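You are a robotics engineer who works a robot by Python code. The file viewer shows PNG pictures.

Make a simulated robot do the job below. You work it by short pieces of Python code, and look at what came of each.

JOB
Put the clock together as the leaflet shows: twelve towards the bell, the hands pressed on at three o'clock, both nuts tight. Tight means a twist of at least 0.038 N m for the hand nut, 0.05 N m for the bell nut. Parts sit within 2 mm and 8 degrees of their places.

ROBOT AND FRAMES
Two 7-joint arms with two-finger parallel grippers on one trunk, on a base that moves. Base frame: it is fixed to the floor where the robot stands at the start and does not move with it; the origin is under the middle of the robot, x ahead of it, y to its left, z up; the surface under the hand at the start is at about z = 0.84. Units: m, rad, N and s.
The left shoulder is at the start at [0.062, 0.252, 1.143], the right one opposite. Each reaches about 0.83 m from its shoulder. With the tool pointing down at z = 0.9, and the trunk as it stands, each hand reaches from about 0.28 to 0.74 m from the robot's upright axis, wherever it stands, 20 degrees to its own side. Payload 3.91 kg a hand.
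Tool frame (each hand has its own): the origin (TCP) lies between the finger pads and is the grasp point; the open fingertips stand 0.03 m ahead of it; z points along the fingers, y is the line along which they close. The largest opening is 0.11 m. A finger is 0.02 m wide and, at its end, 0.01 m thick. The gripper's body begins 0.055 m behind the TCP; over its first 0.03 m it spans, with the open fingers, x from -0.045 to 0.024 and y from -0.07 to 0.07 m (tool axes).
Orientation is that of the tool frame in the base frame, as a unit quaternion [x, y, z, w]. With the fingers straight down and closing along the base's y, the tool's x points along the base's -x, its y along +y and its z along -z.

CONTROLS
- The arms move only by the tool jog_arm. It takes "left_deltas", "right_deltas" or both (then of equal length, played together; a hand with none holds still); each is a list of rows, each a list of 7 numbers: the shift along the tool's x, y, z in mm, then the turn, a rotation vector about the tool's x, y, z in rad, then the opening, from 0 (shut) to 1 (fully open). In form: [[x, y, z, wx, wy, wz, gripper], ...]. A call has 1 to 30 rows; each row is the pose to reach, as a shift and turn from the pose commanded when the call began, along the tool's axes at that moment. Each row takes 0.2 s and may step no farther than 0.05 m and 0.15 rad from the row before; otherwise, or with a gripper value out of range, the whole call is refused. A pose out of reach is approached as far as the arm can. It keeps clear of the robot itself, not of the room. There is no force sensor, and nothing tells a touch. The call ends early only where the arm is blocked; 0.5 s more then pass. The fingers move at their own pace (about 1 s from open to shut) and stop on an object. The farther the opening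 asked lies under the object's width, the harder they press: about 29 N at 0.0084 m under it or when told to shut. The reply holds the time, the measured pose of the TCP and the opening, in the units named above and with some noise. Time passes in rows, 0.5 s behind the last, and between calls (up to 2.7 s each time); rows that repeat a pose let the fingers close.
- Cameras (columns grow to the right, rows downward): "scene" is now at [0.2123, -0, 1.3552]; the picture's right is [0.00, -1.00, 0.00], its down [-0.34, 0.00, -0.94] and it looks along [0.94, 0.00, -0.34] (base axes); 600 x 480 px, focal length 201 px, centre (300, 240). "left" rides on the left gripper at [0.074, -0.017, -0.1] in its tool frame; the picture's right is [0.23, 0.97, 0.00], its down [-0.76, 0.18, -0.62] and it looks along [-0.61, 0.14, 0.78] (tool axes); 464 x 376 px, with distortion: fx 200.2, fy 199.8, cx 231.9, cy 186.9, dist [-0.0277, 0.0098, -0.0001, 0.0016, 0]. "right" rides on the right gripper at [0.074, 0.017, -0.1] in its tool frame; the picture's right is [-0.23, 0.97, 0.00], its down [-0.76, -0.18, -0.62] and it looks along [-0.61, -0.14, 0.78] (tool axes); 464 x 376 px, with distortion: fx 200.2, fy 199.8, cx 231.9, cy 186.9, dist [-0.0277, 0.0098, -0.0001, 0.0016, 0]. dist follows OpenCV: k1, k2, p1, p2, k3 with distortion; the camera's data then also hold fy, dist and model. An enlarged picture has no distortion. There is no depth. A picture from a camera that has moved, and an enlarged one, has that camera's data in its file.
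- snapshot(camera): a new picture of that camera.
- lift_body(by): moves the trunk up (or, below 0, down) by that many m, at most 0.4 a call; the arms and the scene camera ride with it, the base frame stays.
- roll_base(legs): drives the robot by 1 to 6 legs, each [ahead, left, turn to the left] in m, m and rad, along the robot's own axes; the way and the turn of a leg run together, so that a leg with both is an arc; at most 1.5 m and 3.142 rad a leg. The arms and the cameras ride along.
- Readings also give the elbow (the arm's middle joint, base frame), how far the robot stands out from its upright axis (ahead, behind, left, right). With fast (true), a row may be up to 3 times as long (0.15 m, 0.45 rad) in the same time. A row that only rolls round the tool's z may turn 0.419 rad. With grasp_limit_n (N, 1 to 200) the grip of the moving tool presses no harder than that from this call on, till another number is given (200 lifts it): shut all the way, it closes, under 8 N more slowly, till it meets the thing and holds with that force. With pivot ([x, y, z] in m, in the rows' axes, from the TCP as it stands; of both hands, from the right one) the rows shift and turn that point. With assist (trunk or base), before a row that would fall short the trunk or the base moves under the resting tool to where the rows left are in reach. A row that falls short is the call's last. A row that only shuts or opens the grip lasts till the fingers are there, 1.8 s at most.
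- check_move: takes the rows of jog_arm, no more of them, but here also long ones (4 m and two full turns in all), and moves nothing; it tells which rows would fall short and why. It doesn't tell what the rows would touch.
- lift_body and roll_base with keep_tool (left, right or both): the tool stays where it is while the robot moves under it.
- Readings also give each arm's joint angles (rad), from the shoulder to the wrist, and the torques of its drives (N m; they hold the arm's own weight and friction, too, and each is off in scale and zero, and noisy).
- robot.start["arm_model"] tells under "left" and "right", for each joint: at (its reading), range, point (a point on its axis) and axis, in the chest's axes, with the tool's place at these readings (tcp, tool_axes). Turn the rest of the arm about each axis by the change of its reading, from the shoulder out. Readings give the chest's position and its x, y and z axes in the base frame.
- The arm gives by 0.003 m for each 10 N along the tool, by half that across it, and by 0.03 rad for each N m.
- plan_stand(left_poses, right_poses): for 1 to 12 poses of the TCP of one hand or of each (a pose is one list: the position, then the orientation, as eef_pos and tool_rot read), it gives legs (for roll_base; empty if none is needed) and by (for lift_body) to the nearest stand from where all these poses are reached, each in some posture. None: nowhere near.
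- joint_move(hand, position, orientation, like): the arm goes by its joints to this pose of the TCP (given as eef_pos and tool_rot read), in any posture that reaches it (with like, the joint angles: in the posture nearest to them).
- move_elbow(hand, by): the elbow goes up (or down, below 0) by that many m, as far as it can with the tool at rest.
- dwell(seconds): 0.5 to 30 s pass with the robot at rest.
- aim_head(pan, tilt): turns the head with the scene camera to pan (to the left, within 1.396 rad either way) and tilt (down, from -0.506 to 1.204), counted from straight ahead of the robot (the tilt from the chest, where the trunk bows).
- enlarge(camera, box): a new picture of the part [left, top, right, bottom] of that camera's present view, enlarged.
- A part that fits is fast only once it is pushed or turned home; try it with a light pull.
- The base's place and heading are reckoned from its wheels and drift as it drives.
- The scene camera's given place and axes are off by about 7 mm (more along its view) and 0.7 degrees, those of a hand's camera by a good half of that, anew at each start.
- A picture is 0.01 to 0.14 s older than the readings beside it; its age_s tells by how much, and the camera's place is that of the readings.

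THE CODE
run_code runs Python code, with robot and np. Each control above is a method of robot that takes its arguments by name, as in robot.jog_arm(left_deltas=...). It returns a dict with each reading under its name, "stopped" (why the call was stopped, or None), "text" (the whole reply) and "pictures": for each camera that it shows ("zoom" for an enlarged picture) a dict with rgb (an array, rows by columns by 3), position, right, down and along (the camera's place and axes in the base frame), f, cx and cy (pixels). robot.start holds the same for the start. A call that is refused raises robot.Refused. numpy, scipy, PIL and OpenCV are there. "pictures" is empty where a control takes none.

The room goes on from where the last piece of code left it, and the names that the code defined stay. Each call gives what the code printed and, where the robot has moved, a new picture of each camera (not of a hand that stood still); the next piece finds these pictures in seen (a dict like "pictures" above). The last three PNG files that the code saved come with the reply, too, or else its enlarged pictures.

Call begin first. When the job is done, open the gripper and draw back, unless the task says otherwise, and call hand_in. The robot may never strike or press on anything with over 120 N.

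Request:
begin()

```text
The code runs in /workdir/runs/start0.
time_s: 0.0
left_eef_pos: [0.2815, 0.1018, 1.1955]
left_tool_rot: [-0.001, 1.0, -0.001, 0.0]
left_gripper_width: 0.1099
left_joint angles: [2.545, 0.531, -1.229, 2.143, 2.29, -1.784, 1.775]
left_joint torques: [11.44, -0.38, 5.18, -4.75, 0.05, -0.06, 0.04]
left_elbow: [0.3189, 0.3953, 1.2989]
right_eef_pos: [0.3994, -0.2941, 1.1561]
right_tool_rot: [0.0, 1.0, 0.0, 0.0]
right_gripper_width: 0.1101
right_joint angles: [0.141, 2.306, 0.641, 2.004, 2.283, -1.459, 0.747]
right_joint torques: [9.82, 6.67, 4.45, -4.18, 0.07, 0.06, 0.01]
right_elbow: [0.1568, -0.486, 1.3606]
trunk travel left (down, up): [-0.406, 0.108]
robot x, y, heading: [-0.0046, 0.0015, -0.003]
stands out: [0.452, 0.289, 0.466, 0.568]
chest position: [0.0442, -0.0005, 1.1516]
chest axes: [[0.8972, 0.0, -0.4416], [0.0, 1.0, 0.0], [0.4416, 0.0, 0.8972]]
head pan, tilt: [0.0, 0.351]
at 0 s; pictures: scene, right, left
```

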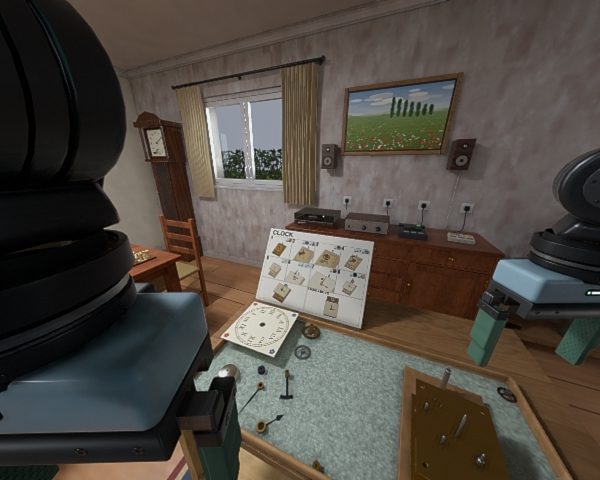

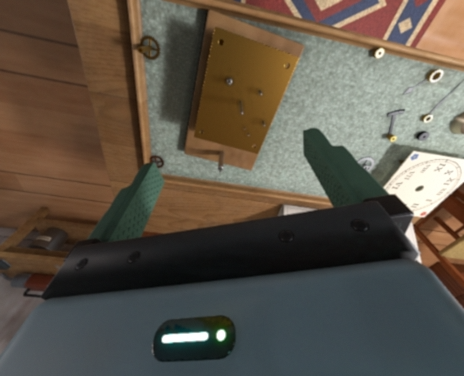

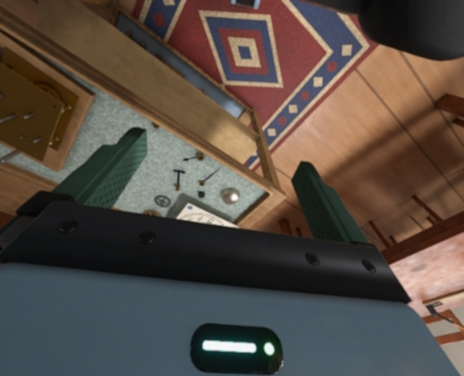

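```python
print(robot.start.keys())
print(robot.start['arm_model'])
for k,v in robot.start['pictures'].items():
    print(k,{a:b for a,b in v.items() if a!='rgb'})
r=robot.enlarge(camera='scene',box=[250,220,385,335])
print(r['text'])
print({a:b for a,b in r['pictures']['zoom'].items() if a!='rgb'}, r['pictures']['zoom']['rgb'].shape)
```

```text
dict_keys(['stopped', 'text', 'time_s', 'left_eef_pos', 'left_tool_rot', 'left_gripper_width', 'left_joint angles', 'left_joint torques', 'left_elbow', 'right_eef_pos', 'right_tool_rot', 'right_gripper_width', 'right_joint angles', 'right_joint torques', 'right_elbow', 'trunk travel left (down, up)', 'robot x, y, heading', 'stands out', 'chest position', 'chest axes', 'head pan, tilt', 'pictures', 'arm_model'])
{'left': {'at': [2.54434, 0.53058, -1.22801, 2.14309, 2.28917, -1.78373, 1.77535], 'range': [[-1.15192, 2.96706], [-0.40143, 2.56563], [-2.56563, 2.56563], [0.03491, 2.51327], [-2.86234, 2.86234], [-2.00713, 2.00713], [-3.00197, 3.00197]], 'point': [[0.02, 0.182, 0.0], [0.02, 0.252, 0.0], [0.0684, 0.3025, 0.0712], [0.1811, 0.396, 0.2549], [0.1666, 0.3015, 0.2925], [0.1099, 0.1016, 0.3143], [0.1342, 0.1015, 0.2649]], 'axis': [[0.0, -1.0, 0.0], [-0.8269, 0.0, 0.5623], [-0.485, -0.506, -0.7132], [0.8744, -0.2899, -0.389], [0.271, 0.9569, -0.104], [-0.8785, 0.2017, -0.4332], [-0.4419, 0.0018, 0.8971]], 'slides': [False, False, False, False, False, False, False], 'tcp': [0.1939, 0.1013, 0.1438], 'tool_axes': [[-0.8971, -0.0015, -0.4419], [-0.0005, 1.0, -0.0023], [0.4419, -0.0018, -0.8971]]}, 'right': {'at': [0.14085, 2.30471, 0.64088, 2.00434, 2.28289, -1.45892, 0.74735], 'range': [[-1.15192, 2.96706], [-0.40143, 2.56563], [-2.56563, 2.56563], [0.03491, 2.51327], [-2.86234, 2.86234], [-2.00713, 2.00713], [-3.00197, 3.00197]],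 'point': [[0.02, -0.182, 0.0], [0.02, -0.252, 0.0], [0.0106, -0.3261, 0.0662], [0.0106, -0.4871, 0.2373], [0.0864, -0.4359, 0.2841], [0.2333, -0.2948, 0.3306], [0.2576, -0.2948, 0.2813]], 'axis': [[0.0, -1.0, 0.0], [-0.9901, 0.0, -0.1404], [-0.0941, -0.7425, 0.6632], [-0.6756, 0.5369, 0.5053], [0.7031, 0.6754, 0.2225], [0.6094, -0.7335, 0.301], [0.4426, -0.0002, -0.8967]], 'slides': [False, False, False, False, False, False, False], 'tcp': [0.3174, -0.2948, 0.1602], 'tool_axes': [[-0.8967, 0.0001, -0.4426], [0.0002, 1.0, -0.0002], [0.4426, -0.0002, -0.8967]]}}
scene {'position': array([ 0.2123, -0.    ,  1.3552]), 'right': array([ 0., -1.,  0.]), 'down': array([-0.3429,  0.    , -0.9394]), 'along': array([ 0.9394,  0.    , -0.3429]), 'f': 201.1, 'cx': 300.0, 'cy': 240.0, 'age_s': 0.078}
right {'position': array([ 0.3271, -0.2786,  1.2554]), 'right': array([ 2.271e-01,  9.739e-01, -2.000e-04]), 'down': array([ 0.7602, -0.1771,  0.6251]), 'along': array([ 0.6087, -0.142 , -0.7806]), 'f': 200.2, 'cx': 231.9, 'cy': 186.9, 'fy': 199.8, 'dist': array([-0.0277,  0.0098, -0.0001,  0.0016,  0.    ]), 'model': 'radial', 'age_s': 0.082}
left {'position': array([0.2085, 0.0846, 1.2942]), 'right': array([-0.2288,  0.9734, -0.0018]), 'down': array([0.7615, 0.1802, 0.6227]), 'along': array([ 0.6065,  0.1412, -0.7824]), 'f': 200.2, 'cx': 231.9, 'cy': 186.9, 'fy': 199.8, 'dist': array([-0.0277,  0.0098, -0.0001,  0.0016,  0.    ]), 'model': 'radial', 'age_s': 0.087}
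4.17 times; it has an f, cx and cy of its own
{'position': array([ 0.2123, -0.    ,  1.3552]), 'right': array([ 0., -1.,  0.]), 'down': array([-0.3429,  0.    , -0.9394]), 'along': array([ 0.9394,  0.    , -0.3429]), 'f': 839.2, 'cx': 227.0, 'cy': 83.5, 'age_s': 0.078} (480, 600, 3)
at 0 s; pictures: 002_zoom.png
```

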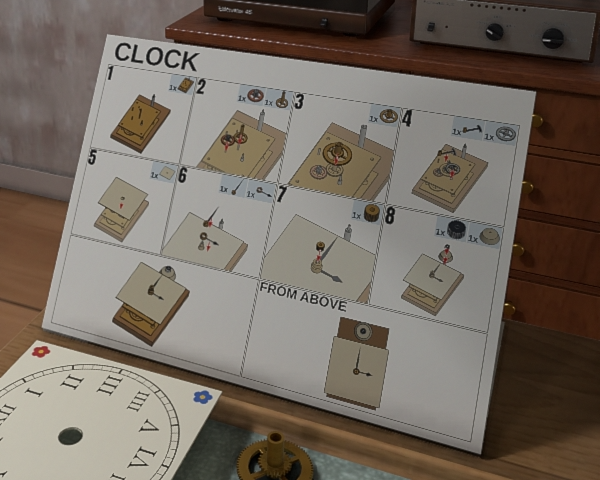

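```python
from PIL import Image
import cv2
def zoom(cam,box):
    return robot.enlarge(camera=cam,box=[float(b) for b in box])['pictures']['zoom']
def save(name,rgb,s=1):
    im=Image.fromarray(np.asarray(rgb).astype(np.uint8))
    if s!=1: im=im.resize((int(im.width*s),int(im.height*s)),Image.LANCZOS)
    im.save(name)
z=zoom('scene',[266,232,326,280]); save('a.png',z['rgb'],2); print(z['f'],z['rgb'].shape)
z=zoom('scene',[315,238,375,286]); save('b.png',z['rgb'],2)
z=zoom('scene',[270,265,360,325]); save('c.png',z['rgb'],2)
```

```text
2010.7 (480, 600, 3)
at 0 s; pictures: a.png, b.png, c.png
```

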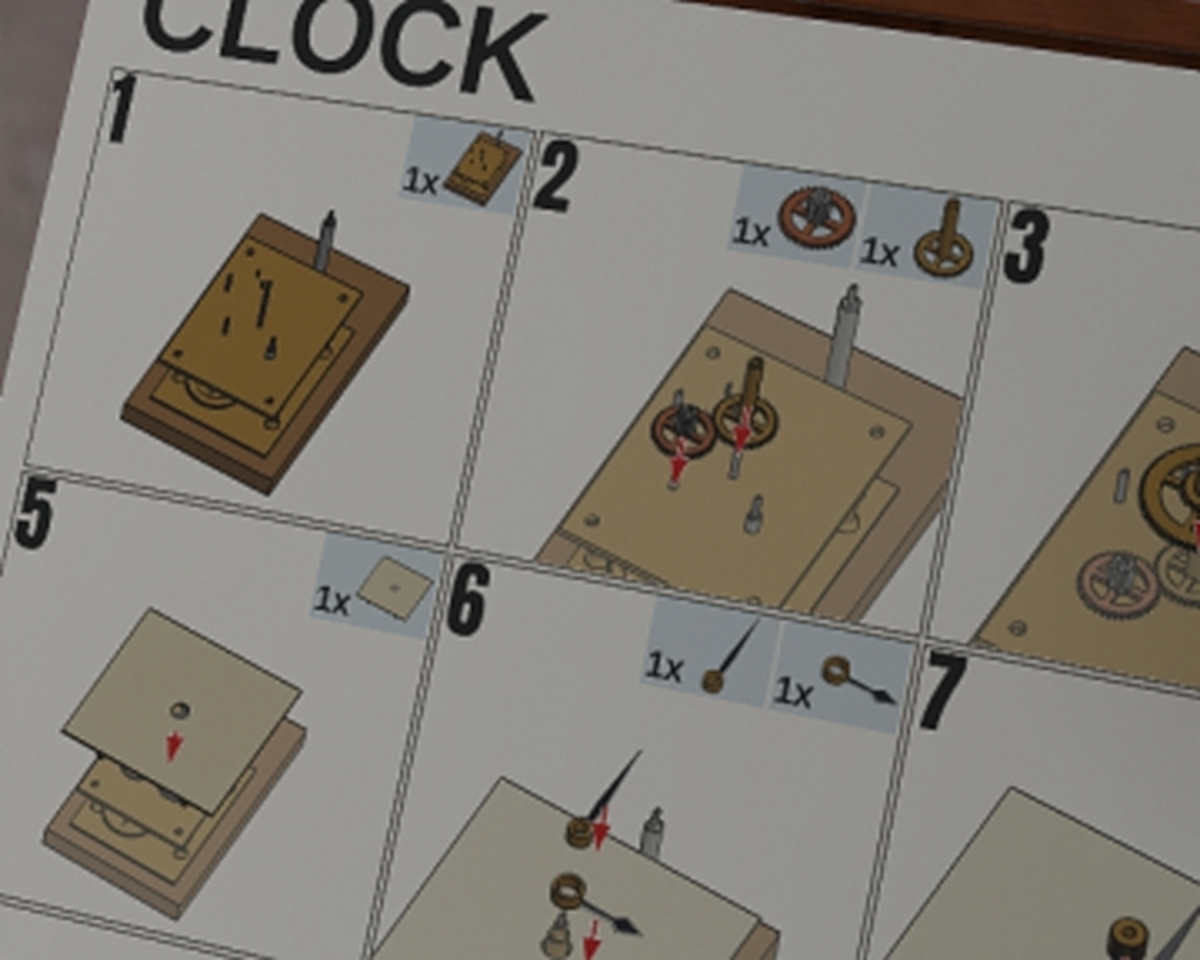

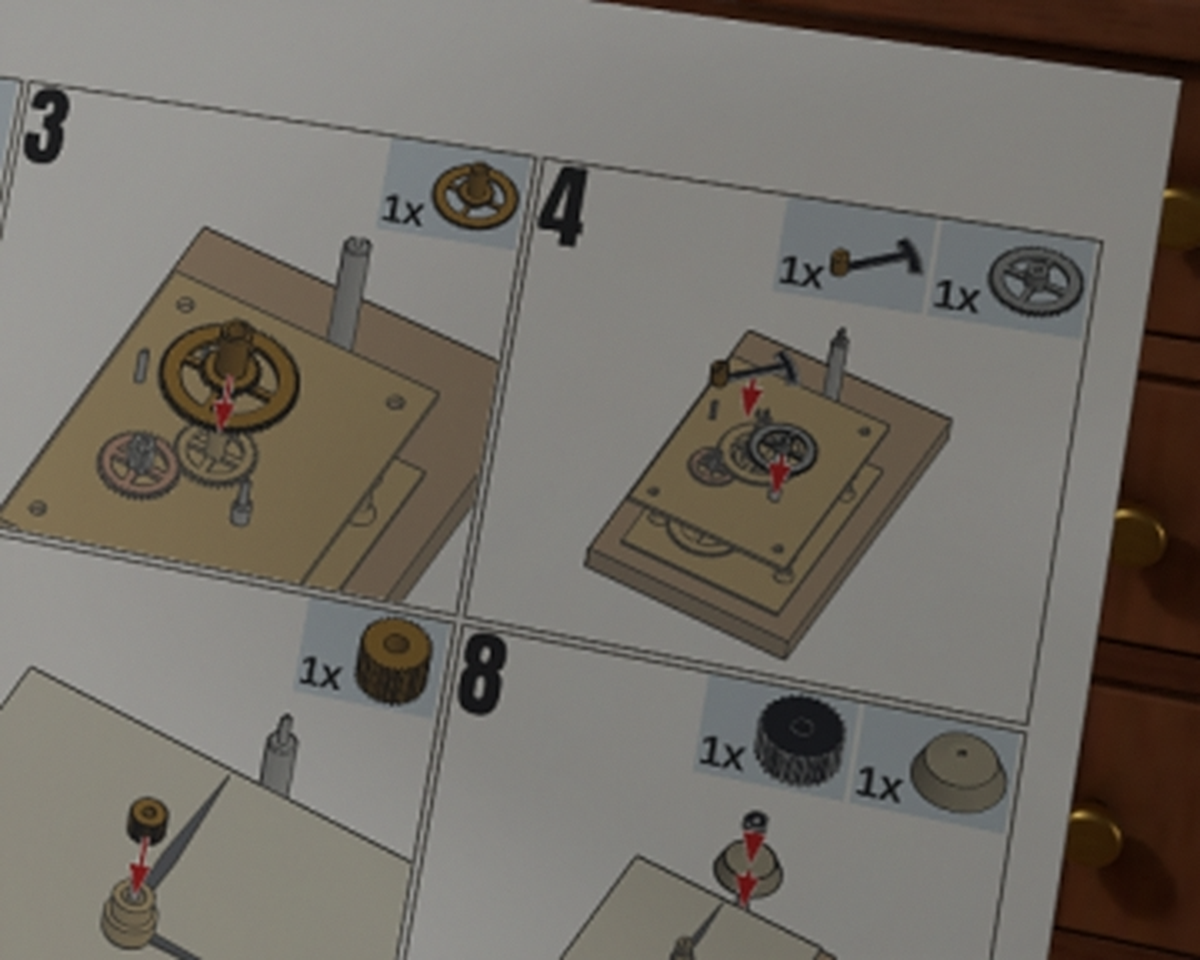

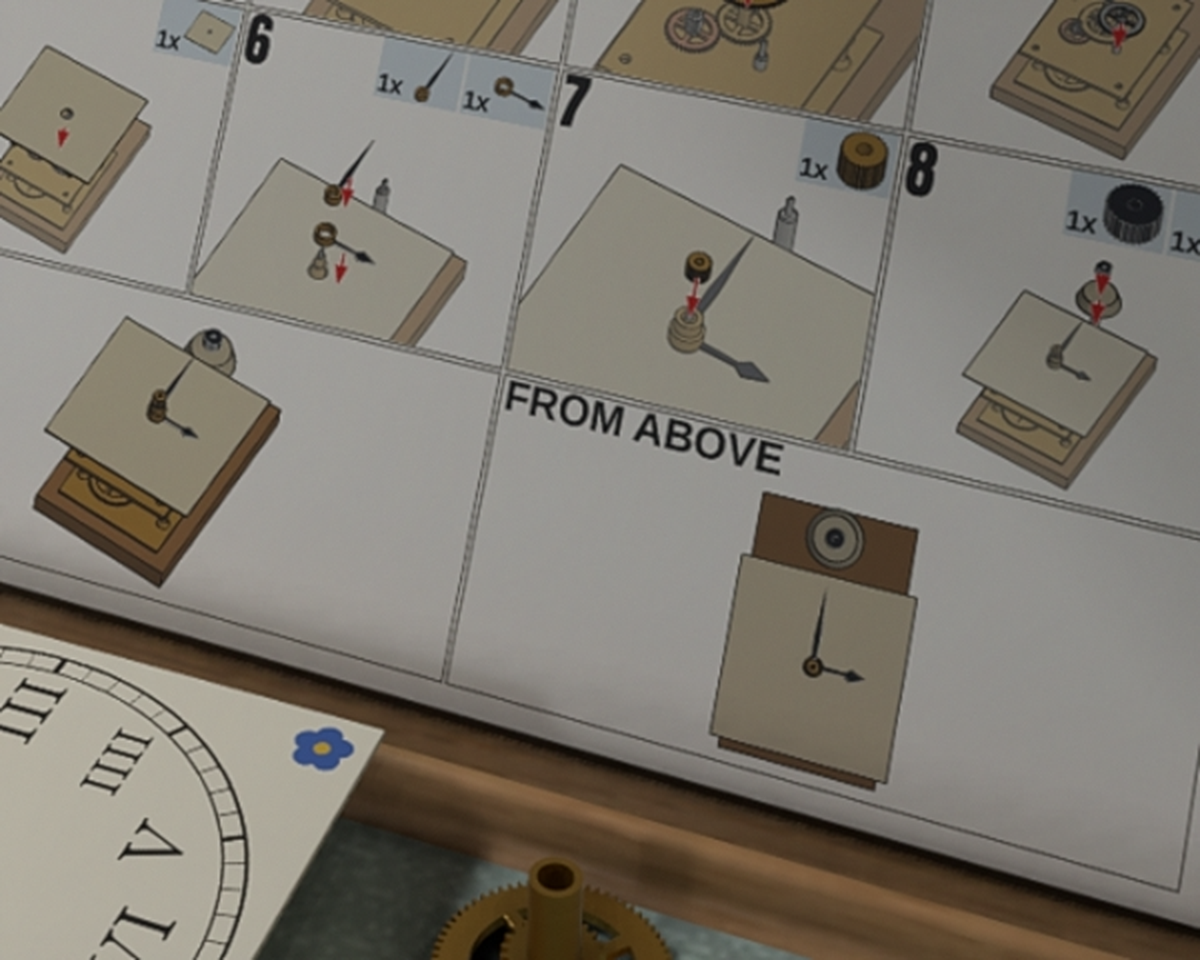

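```python
r=robot.aim_head(pan=0.0,tilt=0.85)
print(r['text'])
print(r['pictures'].keys())
z=zoom('scene',[180,150,540,438]); save('a.png',z['rgb'],2)
```

```text
time_s: 1.2
left_eef_pos: [0.2815, 0.1018, 1.1955]
left_tool_rot: [-0.001, 1.0, -0.001, 0.0]
left_gripper_width: 0.1099
left_joint angles: [2.545, 0.531, -1.229, 2.143, 2.29, -1.784, 1.775]
left_joint torques: [11.63, -0.24, 5.58, -4.73, 0.05, 0.01, -0.04]
left_elbow: [0.3189, 0.3953, 1.2989]
right_eef_pos: [0.3994, -0.2941, 1.1561]
right_tool_rot: [0.0, 1.0, 0.0, 0.0]
right_gripper_width: 0.1101
right_joint angles: [0.141, 2.304, 0.641, 2.004, 2.283, -1.459, 0.747]
right_joint torques: [9.9, 6.66, 4.43, -4.17, 0.1, 0.1, 0.08]
right_elbow: [0.1568, -0.486, 1.3606]
trunk travel left (down, up): [-0.406, 0.108]
robot x, y, heading: [-0.0046, 0.0015, -0.003]
stands out: [0.452, 0.289, 0.466, 0.568]
chest position: [0.0442, -0.0005, 1.1516]
chest axes: [[0.8972, 0.0, -0.4416], [0.0, 1.0, 0.0], [0.4416, 0.0, 0.8972]]
head pan, tilt: [0.0, 0.614]
cut short: leg 1
dict_keys([])
at 1 s; pictures: scene, a.png
```

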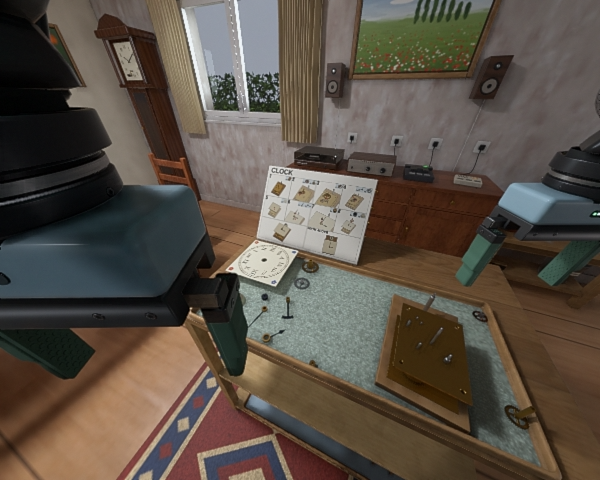

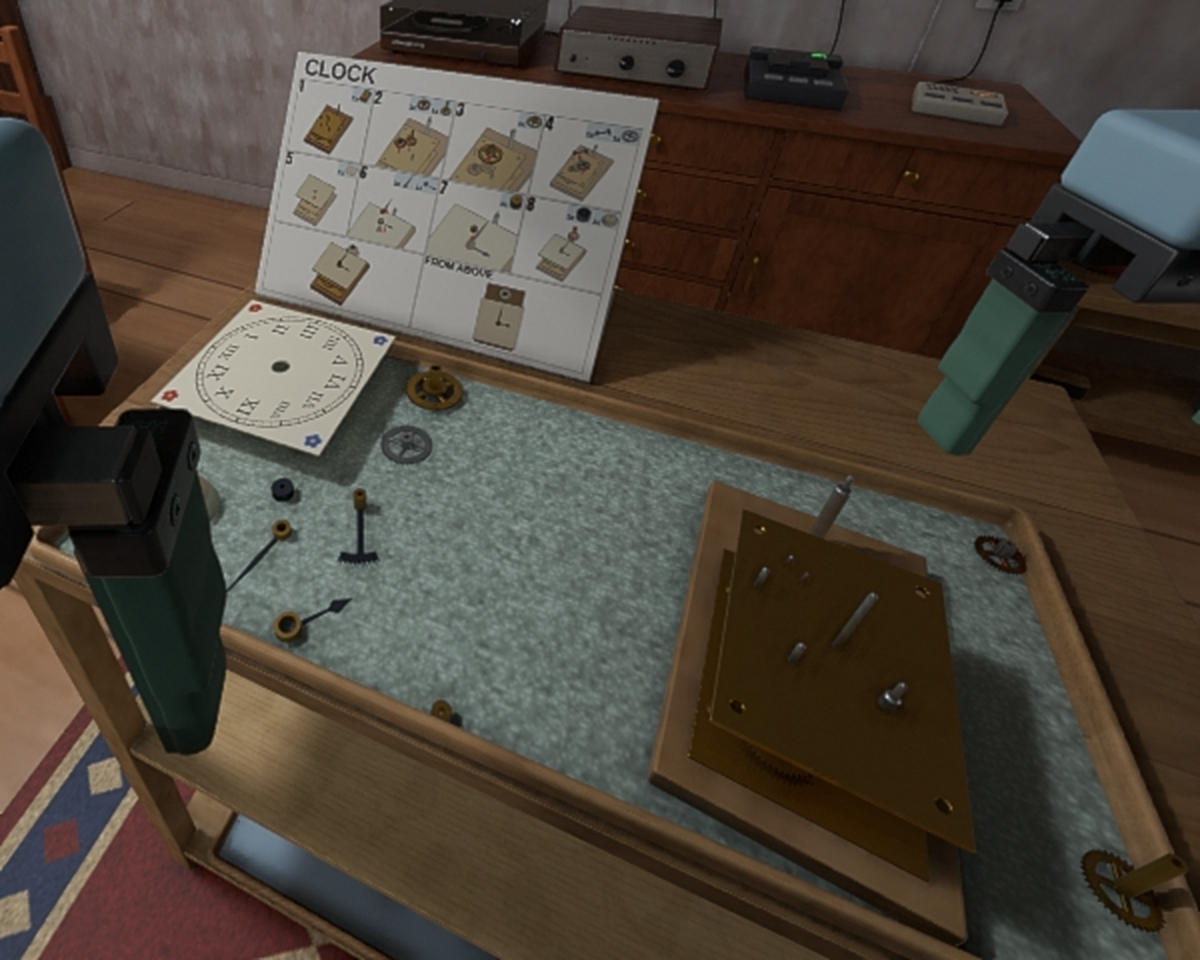

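```python
from scipy.spatial.transform import Rotation as Rot
import pickle, time
np.set_printoptions(precision=4,suppress=True,linewidth=160)
def ray(p,u,v):
    if 'dist' in p and p.get('dist') is not None and np.any(p['dist']):
        K=np.array([[p['f'],0,p['cx']],[0,p.get('fy',p['f']),p['cy']],[0,0,1]])
        x,y=cv2.undistortPoints(np.array([[[u,v]]],float),K,np.array(p['dist']))[0,0]
    else:
        x=(u-p['cx'])/p['f']; y=(v-p['cy'])/p.get('fy',p['f'])
    d=x*np.array(p['right'])+y*np.array(p['down'])+np.array(p['along'])
    return np.array(p['position']),d/np.linalg.norm(d)
def onz(p,u,v,z):
    o,d=ray(p,u,v); return o+d*(z-o[2])/d[2]
print({a:b for a,b in z.items() if a!='rgb'})
pts=dict(hourwheel=(435,390),steel=(407,444),bellnut=(283,490),hammerhub=(360,500),minhub=(282,530),hourhub=(288,627),handnut=(442,712),minwheel=(1001,555),cannon=(1122,890),
 base_fl=(651,778),base_fr=(965,945),base_bl=(714,483))
for k,(u,v) in pts.items(): print(k,onz(z,u/2,v/2,0.84))
for k,(u,v) in dict(tray_nl=(35,545),tray_br=(1020,512),trayn=(800,900),dialc=(280,367)).items(): print(k,onz(z,u/2,v/2,0.86))
```

```text
{'position': array([ 0.2061, -0.    ,  1.3292]), 'right': array([ 0., -1.,  0.]), 'down': array([-0.5764,  0.    , -0.8172]), 'along': array([ 0.8172,  0.    , -0.5764]), 'f': 335.1, 'cx': 200.0, 'cy': 150.0, 'age_s': 0.062}
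hourwheel [ 0.7336 -0.0372  0.84  ]
steel [ 0.6572 -0.0068  0.84  ]
bellnut [0.6019 0.1057 0.84  ]
hammerhub [0.5909 0.0356 0.84  ]
minhub [0.5597 0.1005 0.84  ]
hourhub [0.475  0.0838 0.84  ]
handnut [ 0.416  -0.0284  0.84  ]
minwheel [ 0.5357 -0.4944  0.84  ]
cannon [ 0.323  -0.4067  0.84  ]
base_fl [ 0.3775 -0.158   0.84  ]
base_fr [ 0.3003 -0.3026  0.84  ]
base_bl [ 0.6098 -0.2867  0.84  ]
tray_nl [0.5313 0.292  0.86  ]
tray_br [ 0.5629 -0.5199  0.86  ]
trayn [ 0.3141 -0.2141  0.86  ]
dialc [0.7477 0.1277 0.86  ]
at 1 s; pictures: none, as the robot has not moved
```

```python
S={}
def upd(r):
    for k,v in r.items():
        if k not in('pictures','text'): S[k]=v
    return r
upd(r)
def pose(h):
    return np.array(S[h+'_eef_pos'],float),Rot.from_quat(S[h+'_tool_rot'])
GR={'left':1.0,'right':1.0}
def RD(yaw_deg,):
    # tool down; yaw 0: tool x = -base x
    return Rot.from_euler('z',yaw_deg,degrees=True)*Rot.from_quat([0,1,0,0])
def rows_to(h,p1,R1,g=None,step=0.03,rstep=0.12,p0=None,R0=None):
    if p0 is None: p0,R0=pose(h)
    if g is None: g=GR[h]
    d=R0.inv().apply(np.array(p1)-p0); w=(R0.inv()*R1).as_rotvec()
    n=int(max(1,np.ceil(np.linalg.norm(d)/step),np.ceil(np.linalg.norm(w)/rstep)))
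    return [list(map(float,np.r_[d*1000*i/n,w*i/n,g])) for i in range(1,n+1)]
def jog(h,rows,**kw):
    r=upd(robot.jog_arm(**{h+'_deltas':rows},**kw)); GR[h]=rows[-1][6]
    if r['stopped']: print('STOPPED',r['stopped'],'|',r['text'][-300:])
    return r
def go(h,p1=None,R1=None,g=None,step=0.03,rstep=0.12,fix=0,**kw):
    p0,R0=pose(h)
    p1=p0 if p1 is None else np.array(p1,float); R1=R0 if R1 is None else R1
    for it in range(5):
        rows=rows_to(h,p1,R1,g,step,rstep)
        r=jog(h,rows[:30],**kw)
        if r['stopped'] or len(rows)<=30: break
    for i in range(fix):
        if r['stopped']: break
        p,R=pose(h)
        if np.linalg.norm(p-p1)<0.00025 and (R.inv()*R1).magnitude()<0.003: break
        r=jog(h,rows_to(h,p1,R1,g),**kw)
    return r
def st(h):
    p,R=pose(h); e=(R*RD(0).inv())
    zt=R.apply([0,0,1]); xt=R.apply([-1,0,0])
    print(h,'p',p,'yaw %.2f'%np.degrees(np.arctan2(xt[1],xt[0])),'z',zt,'w',S[h+'_gripper_width'],'q',S[h+'_joint angles'],'t',S['time_s'])
r=go('left',[0.36,0.28,1.16],RD(0)); st('left'); print(r['text'])
```

```text
left p [0.3609 0.281  1.1593] yaw 0.11 z [ 0.    -0.004 -1.   ] w 0.1099 q [2.466, 1.075, -1.37, 2.129, 2.086, -1.932, 1.175] t 3.1
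time_s: 3.1
left_eef_pos: [0.3609, 0.281, 1.1593]
left_tool_rot: [-0.001, 1.0, -0.002, 0.0]
left_gripper_width: 0.1099
left_joint angles: [2.466, 1.075, -1.37, 2.129, 2.086, -1.932, 1.175]
left_joint torques: [10.61, -3.27, 6.28, -3.01, -0.02, -0.09, 0.03]
left_elbow: [0.2241, 0.5315, 1.2246]
right_eef_pos: [0.3994, -0.2944, 1.1561]
right_tool_rot: [0.0, 1.0, 0.0, 0.0]
right_gripper_width: 0.1101
right_joint angles: [0.143, 2.304, 0.642, 2.004, 2.283, -1.461, 0.747]
right_joint torques: [9.36, 7.18, 4.13, -4.13, 0.05, 0.1, 0.05]
right_elbow: [0.1581, -0.4866, 1.359]
left joints allow a turn about the tool's z of: [4.189, -1.92]
trunk travel left (down, up): [-0.406, 0.108]
robot x, y, heading: [-0.0046, 0.0015, -0.003]
stands out: [0.452, 0.289, 0.6, 0.568]
chest position: [0.0447, -0.0009, 1.1513]
chest axes: [[0.8967, 0.0001, -0.4426], [0.0, 1.0, 0.0002], [0.4426, -0.0002, 0.8967]]
head pan, tilt: [0.0, 0.614]
at 3 s; pictures: scene, left
```

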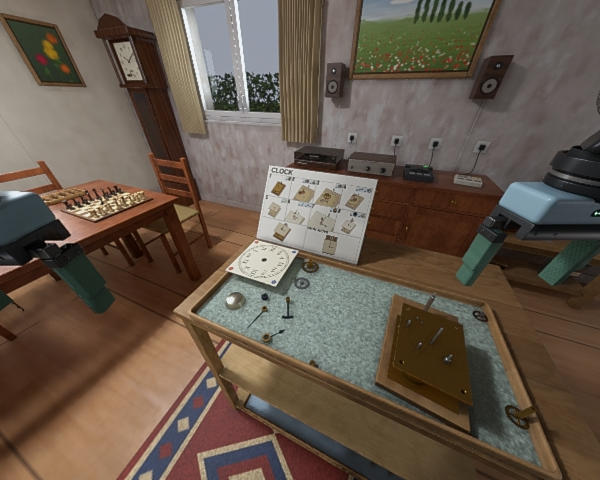

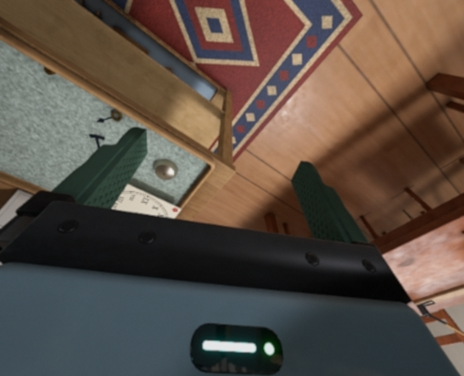

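```python
r=upd(robot.roll_base(legs=[[0,0,-0.40]])); print(r['text'])
r=upd(robot.aim_head(pan=0.0,tilt=0.9)); print(r['text'][-200:])
print(S['left_eef_pos'],S['left_tool_rot'])
```

```text
time_s: 4.8
left_eef_pos: [0.4395, 0.1197, 1.1593]
left_tool_rot: [0.196, 0.981, -0.001, 0.0]
left_gripper_width: 0.1099
left_joint angles: [2.466, 1.073, -1.37, 2.129, 2.086, -1.932, 1.176]
left_joint torques: [10.5, -2.67, 6.01, -3.17, 0.02, 0.06, 0.0]
left_elbow: [0.4169, 0.3992, 1.2273]
right_eef_pos: [0.2546, -0.4266, 1.1553]
right_tool_rot: [0.196, 0.981, 0.0, 0.001]
right_gripper_width: 0.1101
right_joint angles: [0.143, 2.304, 0.642, 2.004, 2.283, -1.461, 0.747]
right_joint torques: [9.63, 6.97, 4.41, -4.8, 0.13, -0.03, 0.04]
right_elbow: [-0.0416, -0.5127, 1.3584]
trunk travel left (down, up): [-0.405, 0.109]
robot x, y, heading: [0.0016, 0.0001, -0.396]
stands out: [0.452, 0.289, 0.6, 0.568]
chest position: [0.0419, -0.016, 1.1519]
chest axes: [[0.8269, -0.3469, -0.4425], [0.3867, 0.9222, -0.0002], [0.4082, -0.171, 0.8968]]
head pan, tilt: [0.0, 0.614]
]
stands out: [0.452, 0.289, 0.6, 0.568]
chest position: [0.0418, -0.0163, 1.1519]
chest axes: [[0.8268, -0.3472, -0.4425], [0.3871, 0.922, 0.0], [0.408, -0.1713, 0.8968]]
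head pan, tilt: [0.0, 0.901]
[0.4394, 0.1193, 1.1594] [0.196, 0.981, -0.001, 0.0]
at 6 s; pictures: scene, right, left
```

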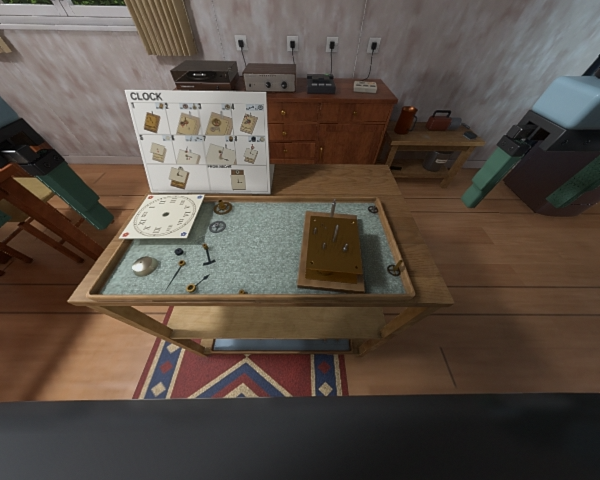

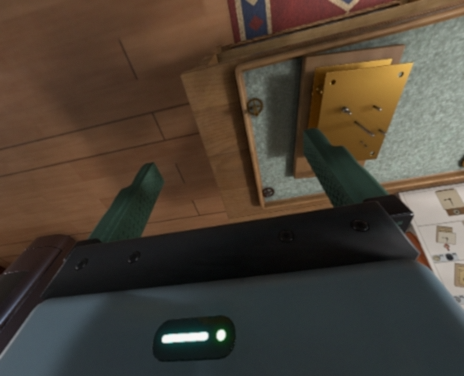

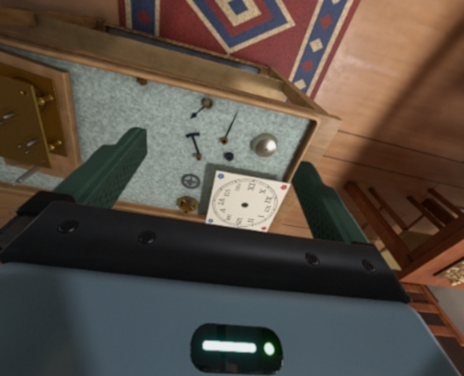

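```python
TW=Rot.from_euler('z',0.396)  # base -> work frame
def pose(h):
    return TW.apply(np.array(S[h+'_eef_pos'],float)),TW*Rot.from_quat(S[h+'_tool_rot'])
def toW(p):
    q=dict(p)
    for k in('position','right','down','along'): q[k]=TW.apply(np.array(p[k],float))
    return q
def zoom(cam,box):
    return toW(robot.enlarge(camera=cam,box=[float(b) for b in box])['pictures']['zoom'])
def snap(cam):
    r=robot.snapshot(camera=cam); return toW(r['pictures'][cam])
def proj(p,X):
    X=np.atleast_2d(X)-p['position']
    c=np.stack([X@p['right'],X@p['down'],X@p['along']],1)
    x=c[:,0]/c[:,2]; y=c[:,1]/c[:,2]
    if p.get('dist') is not None:
        k1,k2,p1,p2,k3=p['dist']; r2=x*x+y*y; k=1+k1*r2+k2*r2*r2
        x,y=x*k+2*p1*x*y+p2*(r2+2*x*x), y*k+p1*(r2+2*y*y)+2*p2*x*y
    return np.stack([x*p['f']+p['cx'],y*p.get('fy',p['f'])+p['cy']],1).squeeze()
z1=zoom('scene',[110,185,250,297]); save('a.png',z1['rgb'],2)
z2=zoom('scene',[285,190,420,298]); save('b.png',z2['rgb'],2)
rr=robot.enlarge(camera='right',box=[290,40,420,170]); print(rr['text'],rr.keys()); z3=toW(rr['pictures']['zoom']); save('c.png',z3['rgb'],2); print({a:b for a,b in z3.items() if a!='rgb'},z3['rgb'].shape)
```

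```text
2.87 times; it has an f, cx and cy of its own dict_keys(['stopped', 'text', '2.87 times; it has an f, cx and cy of its own', 'pictures'])
{'position': array([ 0.325 , -0.2797,  1.2553]), 'right': array([ 0.2287,  0.9735, -0.0008]), 'down': array([ 0.7605, -0.1782,  0.6244]), 'along': array([ 0.6077, -0.1434, -0.7811]), 'f': 573.8, 'cx': -124.7, 'cy': 428.7, 'age_s': 0.085} (380, 464, 3)
at 6 s; pictures: a.png, b.png, c.png
```

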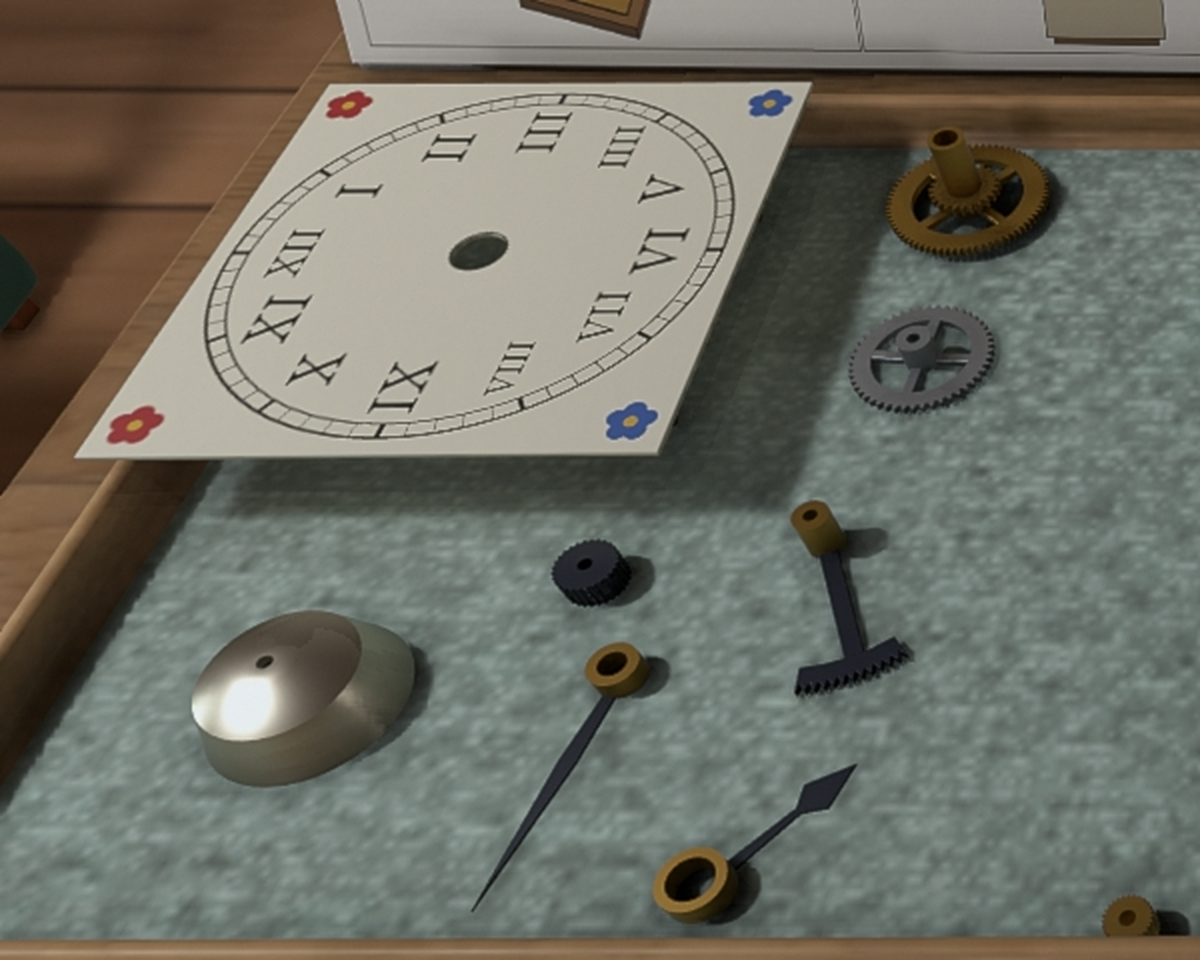

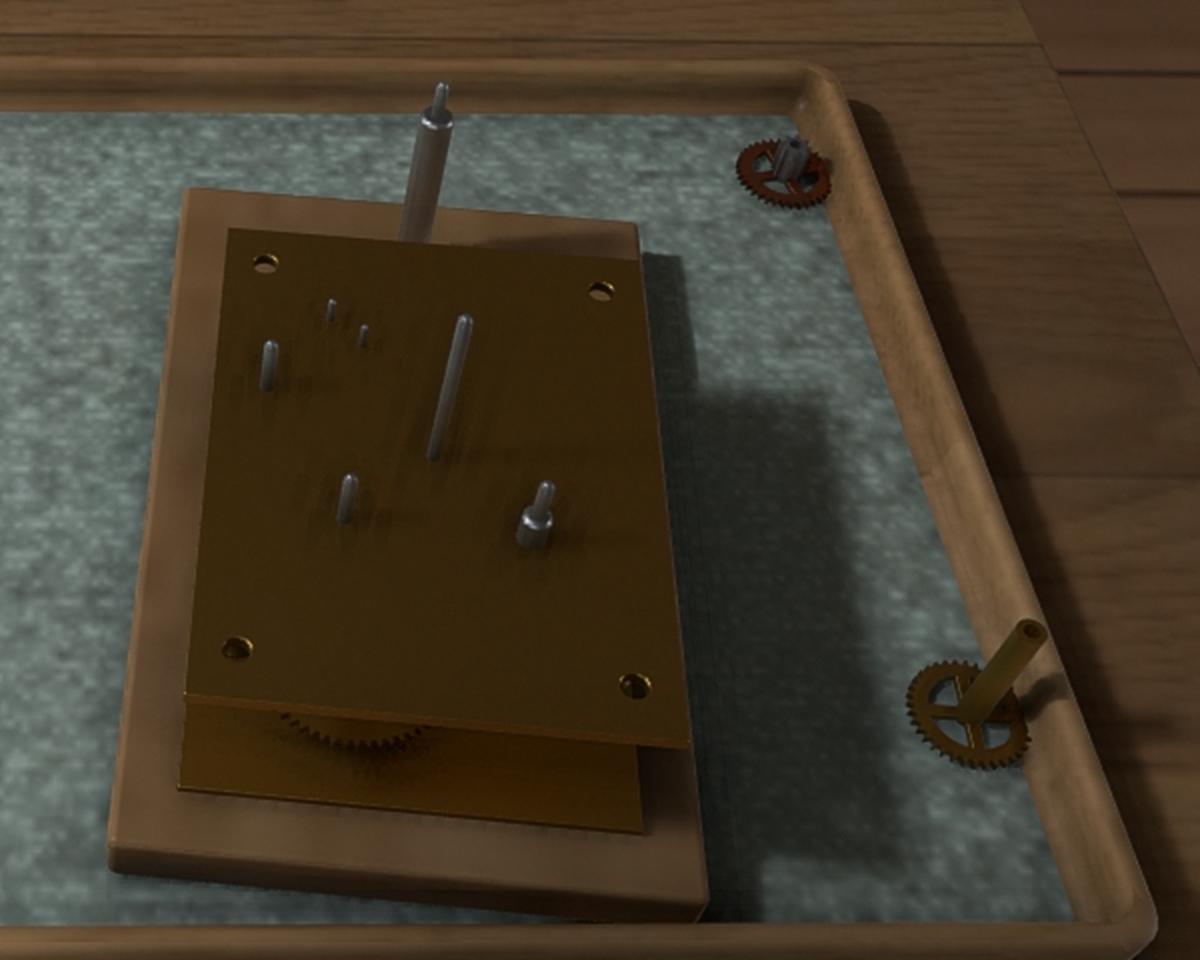

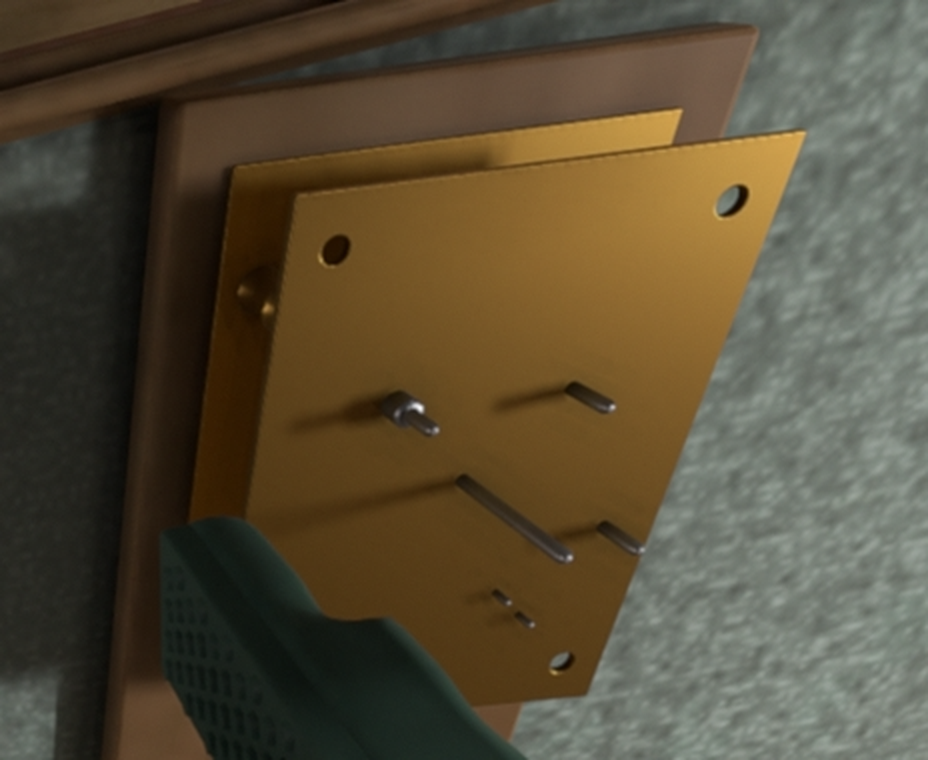

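```python
z=zoom('scene',[168,100,268,180]); save('a.png',z['rgb'],2)
z=zoom('scene',[226,100,270,138]); save('b.png',z['rgb'],2)
z=zoom('scene',[168,100,232,140]); save('c.png',z['rgb'],2)
```

```text
at 6 s; pictures: a.png, b.png, c.png
```

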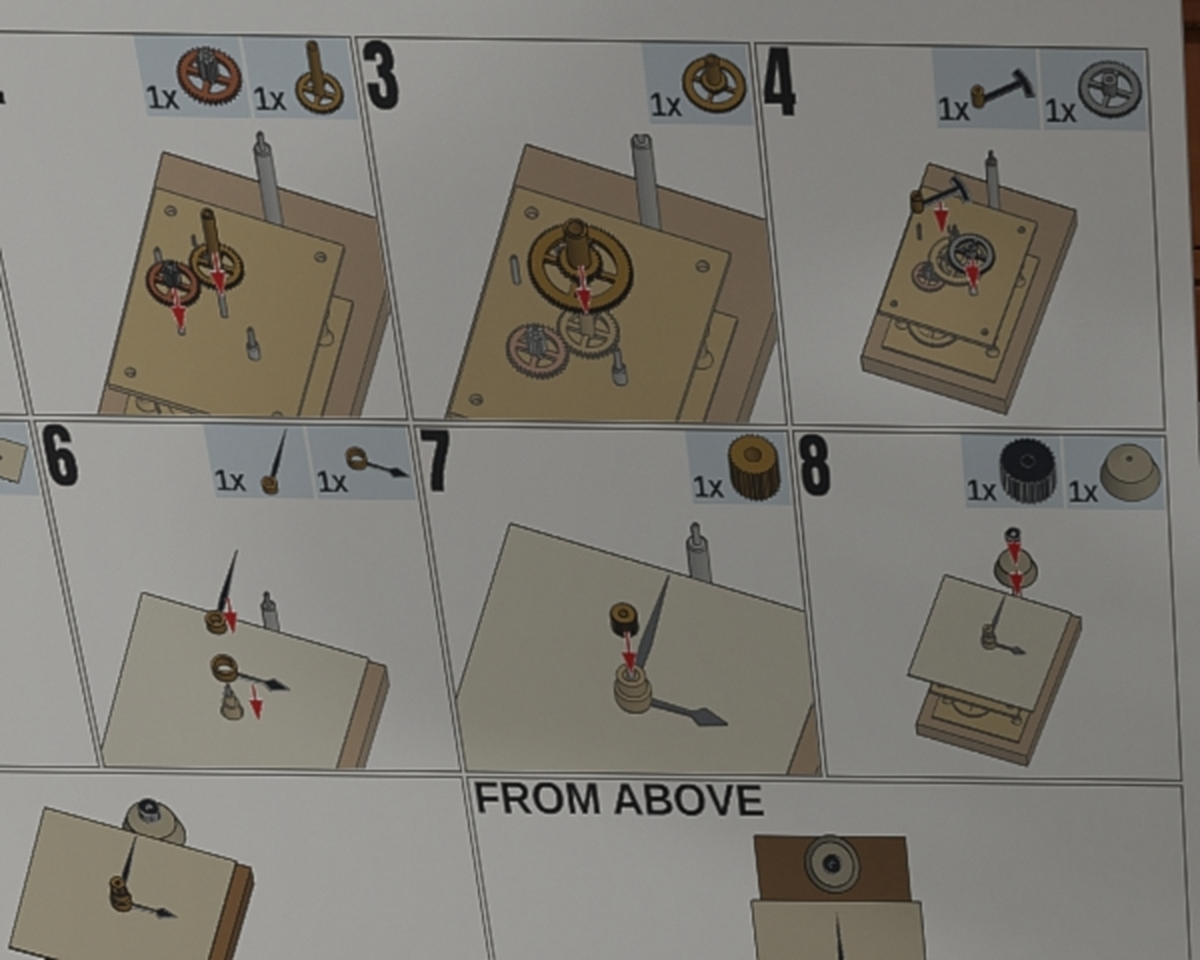

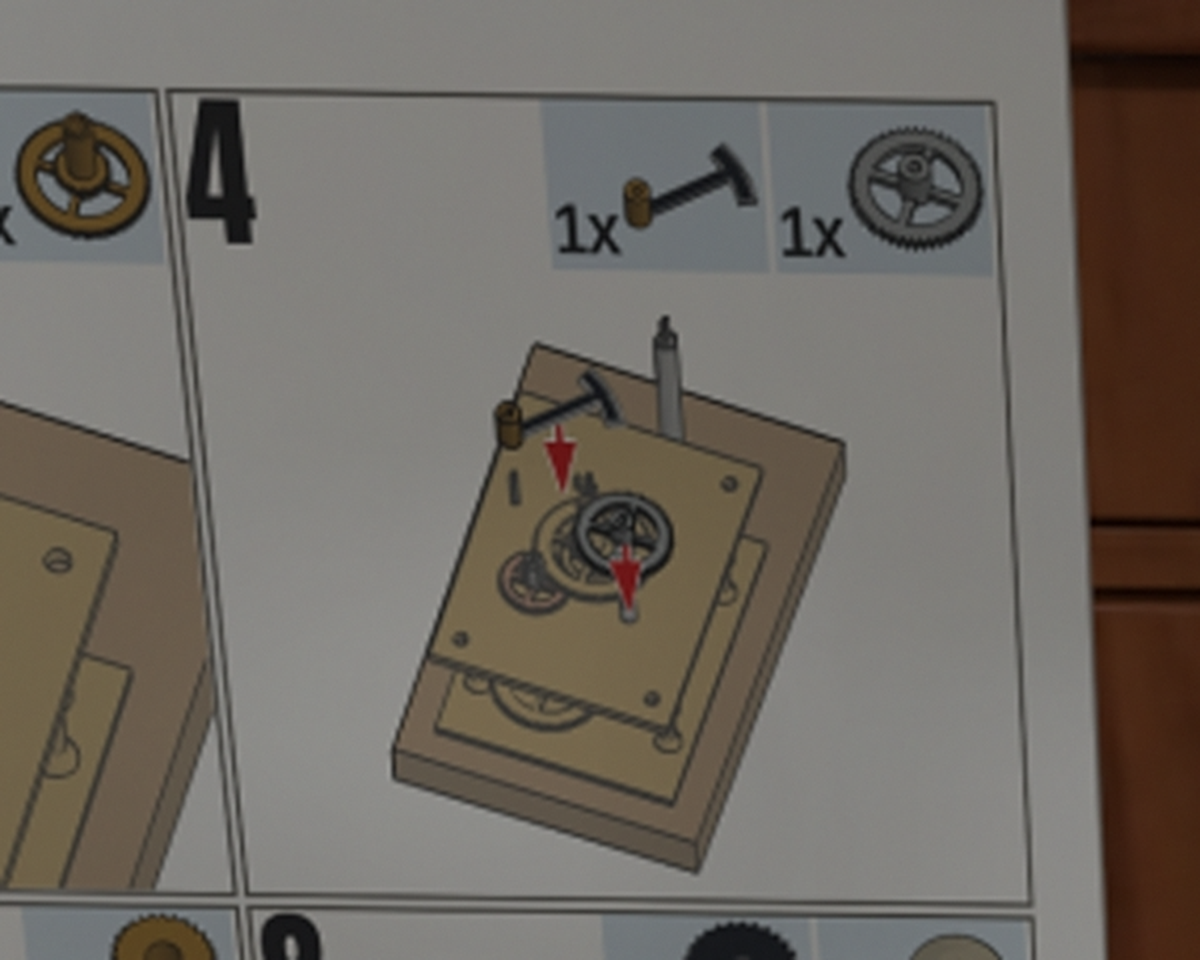

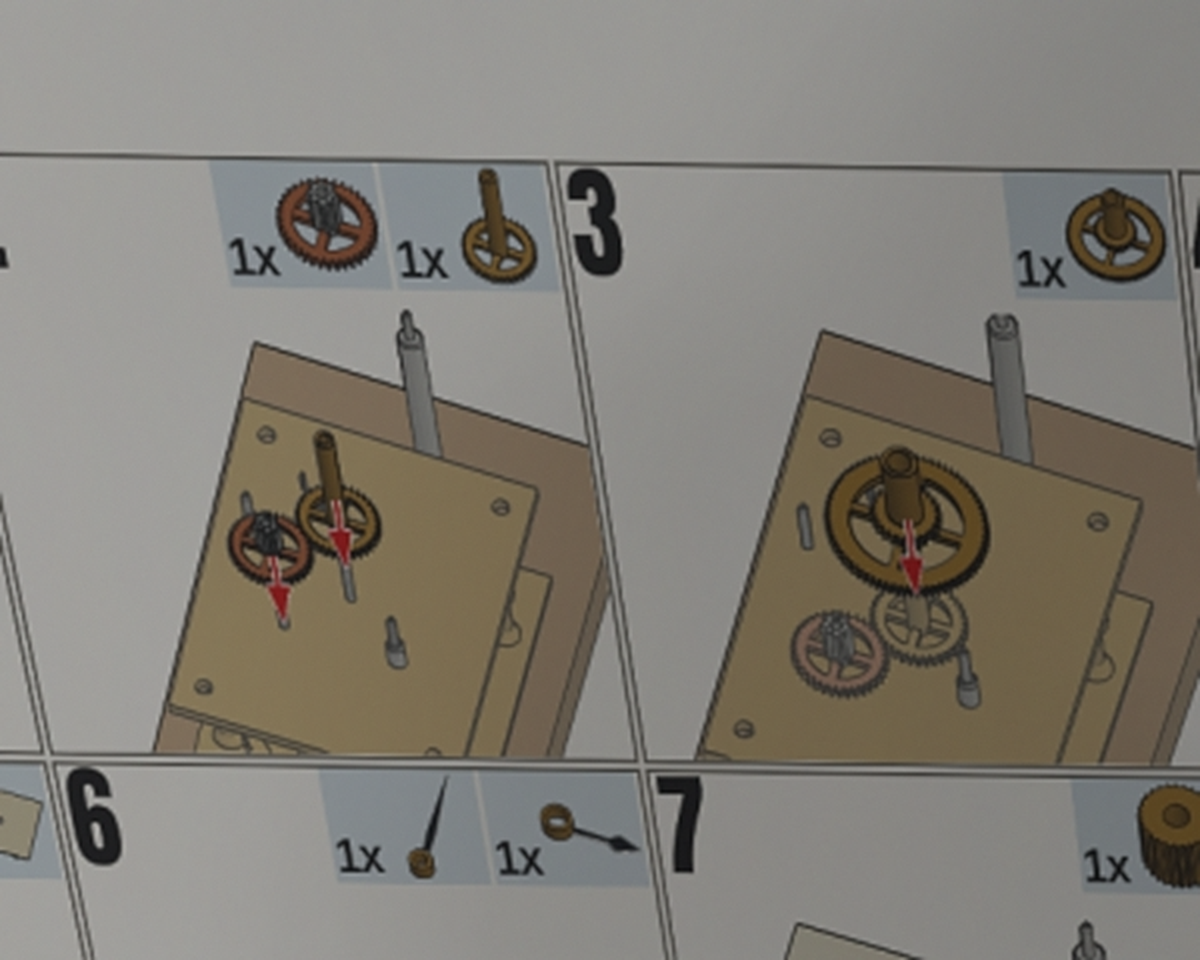

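```python
def tri(obs):
    A=np.zeros((3,3));b=np.zeros(3);rs=[]
    for p,u,v in obs:
        o,d=ray(p,u,v); M=np.eye(3)-np.outer(d,d); A+=M;b+=M@o; rs.append((o,M))
    X=np.linalg.solve(A,b)
    return X,np.array([np.linalg.norm(M@(X-o))*1000 for o,M in rs])
for k,(a,b) in dict(centre_top=((466,318),(567,555)),hole_nl=((237,648),(731,200)),hole_nr=((635,685),(335,249)),minpin=((350,477),(609,405)),steelpin=((547,485),(433,429))).items():
    print(k,tri([(z2,a[0]/2,a[1]/2),(z3,b[0]/2,b[1]/2)]))
for k,(u,v) in dict(minwheel=(785,173),cannon=(968,715),trayfar=(500,113)).items(): print(k,onz(z2,u/2,v/2,0.84))
for k,(u,v) in dict(hourw=(968,203),steel=(922,360),rackhub=(826,540),bellnut=(595,583),minhub=(620,678),hourhub=(700,893),nut=(1135,935),bell=(310,715)).items(): print(k,onz(z1,u/2,v/2,0.84))
st('left');st('right')
```

```text
centre_top (array([ 0.5086, -0.0888,  0.9546]), array([2.1774, 2.1774]))
hole_nl (array([ 0.4432, -0.0291,  0.8963]), array([2.4484, 2.4484]))
hole_nr (array([ 0.4318, -0.1335,  0.8952]), array([2.981, 2.981]))
minpin (array([ 0.4866, -0.0607,  0.9142]), array([2.4927, 2.4927]))
steelpin (array([ 0.4795, -0.1124,  0.92  ]), array([2.4152, 2.4152]))
minwheel [ 0.6899 -0.2463  0.84  ]
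cannon [ 0.4575 -0.2474  0.84  ]
trayfar [ 0.7239 -0.1434  0.84  ]
hourw [0.6945 0.2576 0.84  ]
steel [0.6118 0.2546 0.84  ]
rackhub [0.5312 0.2662 0.84  ]
bellnut [0.5139 0.3366 0.84  ]
minhub [0.4777 0.3153 0.84  ]
hourhub [0.4056 0.2662 0.84  ]
nut [0.3927 0.139  0.84  ]
bell [0.4646 0.4062 0.84  ]
left p [0.3594 0.2796 1.1594] yaw 0.09 z [ 0.0004 -0.002  -1.    ] w 0.1099 q [2.466, 1.073, -1.37, 2.129, 2.086, -1.932, 1.176] t 6.0
right p [ 0.3993 -0.2959  1.1552] yaw -0.16 z [ 0.002   0.0004 -1.    ] w 0.1101 q [0.143, 2.306, 0.642, 2.004, 2.285, -1.461, 0.747] t 6.0
at 6 s; pictures: none, as the robot has not moved
```

```python
r=go('right',[0.50,-0.09,1.04],RD(0)); st('right')
for i in range(6):
    rr=robot.snapshot(camera='right'); p=rr['pictures']['right']; print(p['position'],p['right'],p['along'])
print(rr['text'],rr.keys())
for i in range(4):
    rr=upd(robot.dwell(seconds=0.5)); p=robot.snapshot(camera='right')['pictures']['right']; print(rr['right_eef_pos'],rr['right_tool_rot'],p['position'],p['right'],p['along'],rr['right_joint torques'],rr['chest position'])
```

```text
right p [ 0.4789 -0.1342  1.0646] yaw -0.27 z [-0.0024  0.0016 -1.    ] w 0.1101 q [-0.866, 2.559, 1.592, 1.787, 1.81, -1.674, 1.222] t 8.2
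[ 0.3279 -0.2645  1.1632] [0.5885 0.8085 0.0023] [ 0.5028 -0.3637 -0.7842]
[ 0.3279 -0.2645  1.1632] [0.5885 0.8085 0.0023] [ 0.5028 -0.3637 -0.7842]
[ 0.3279 -0.2645  1.1632] [0.5885 0.8085 0.0023] [ 0.5028 -0.3637 -0.7842]
[ 0.3279 -0.2645  1.1632] [0.5885 0.8085 0.0023] [ 0.5028 -0.3637 -0.7842]
[ 0.3279 -0.2645  1.1632] [0.5885 0.8085 0.0023] [ 0.5028 -0.3637 -0.7842]
[ 0.3279 -0.2645  1.1632] [0.5885 0.8085 0.0023] [ 0.5028 -0.3637 -0.7842]
taken dict_keys(['stopped', 'text', 'taken', 'pictures'])
[0.3902, -0.3087, 1.0643] [0.199, 0.98, 0.003, -0.001] [ 0.328  -0.2647  1.1629] [0.5882 0.8087 0.0024] [ 0.5027 -0.3634 -0.7844] [17.28, 0.04, 5.78, -1.58, 0.13, 0.11, 0.09] [0.0419, -0.0163, 1.1515]
[0.3902, -0.3087, 1.0644] [0.199, 0.98, 0.002, 0.0] [ 0.328  -0.2647  1.163 ] [0.5882 0.8087 0.0025] [ 0.5028 -0.3634 -0.7843] [16.55, 0.4, 5.87, -1.47, 0.1, 0.06, 0.05] [0.0419, -0.0163, 1.1515]
[0.3902, -0.3087, 1.0644] [0.199, 0.98, 0.002, 0.0] [ 0.328  -0.2647  1.163 ] [0.5882 0.8087 0.0025] [ 0.5029 -0.3634 -0.7843] [16.59, 0.53, 5.98, -1.68, 0.1, 0.09, 0.03] [0.0419, -0.0163, 1.1515]
[0.3902, -0.3086, 1.0644] [0.199, 0.98, 0.002, 0.0] [ 0.328  -0.2647  1.163 ] [0.5882 0.8087 0.0025] [ 0.5028 -0.3633 -0.7843] [16.54, 0.44, 5.74, -1.16, 0.12, 0.1, 0.06] [0.0419, -0.0163, 1.1515]
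at 10 s; pictures: scene, right
```

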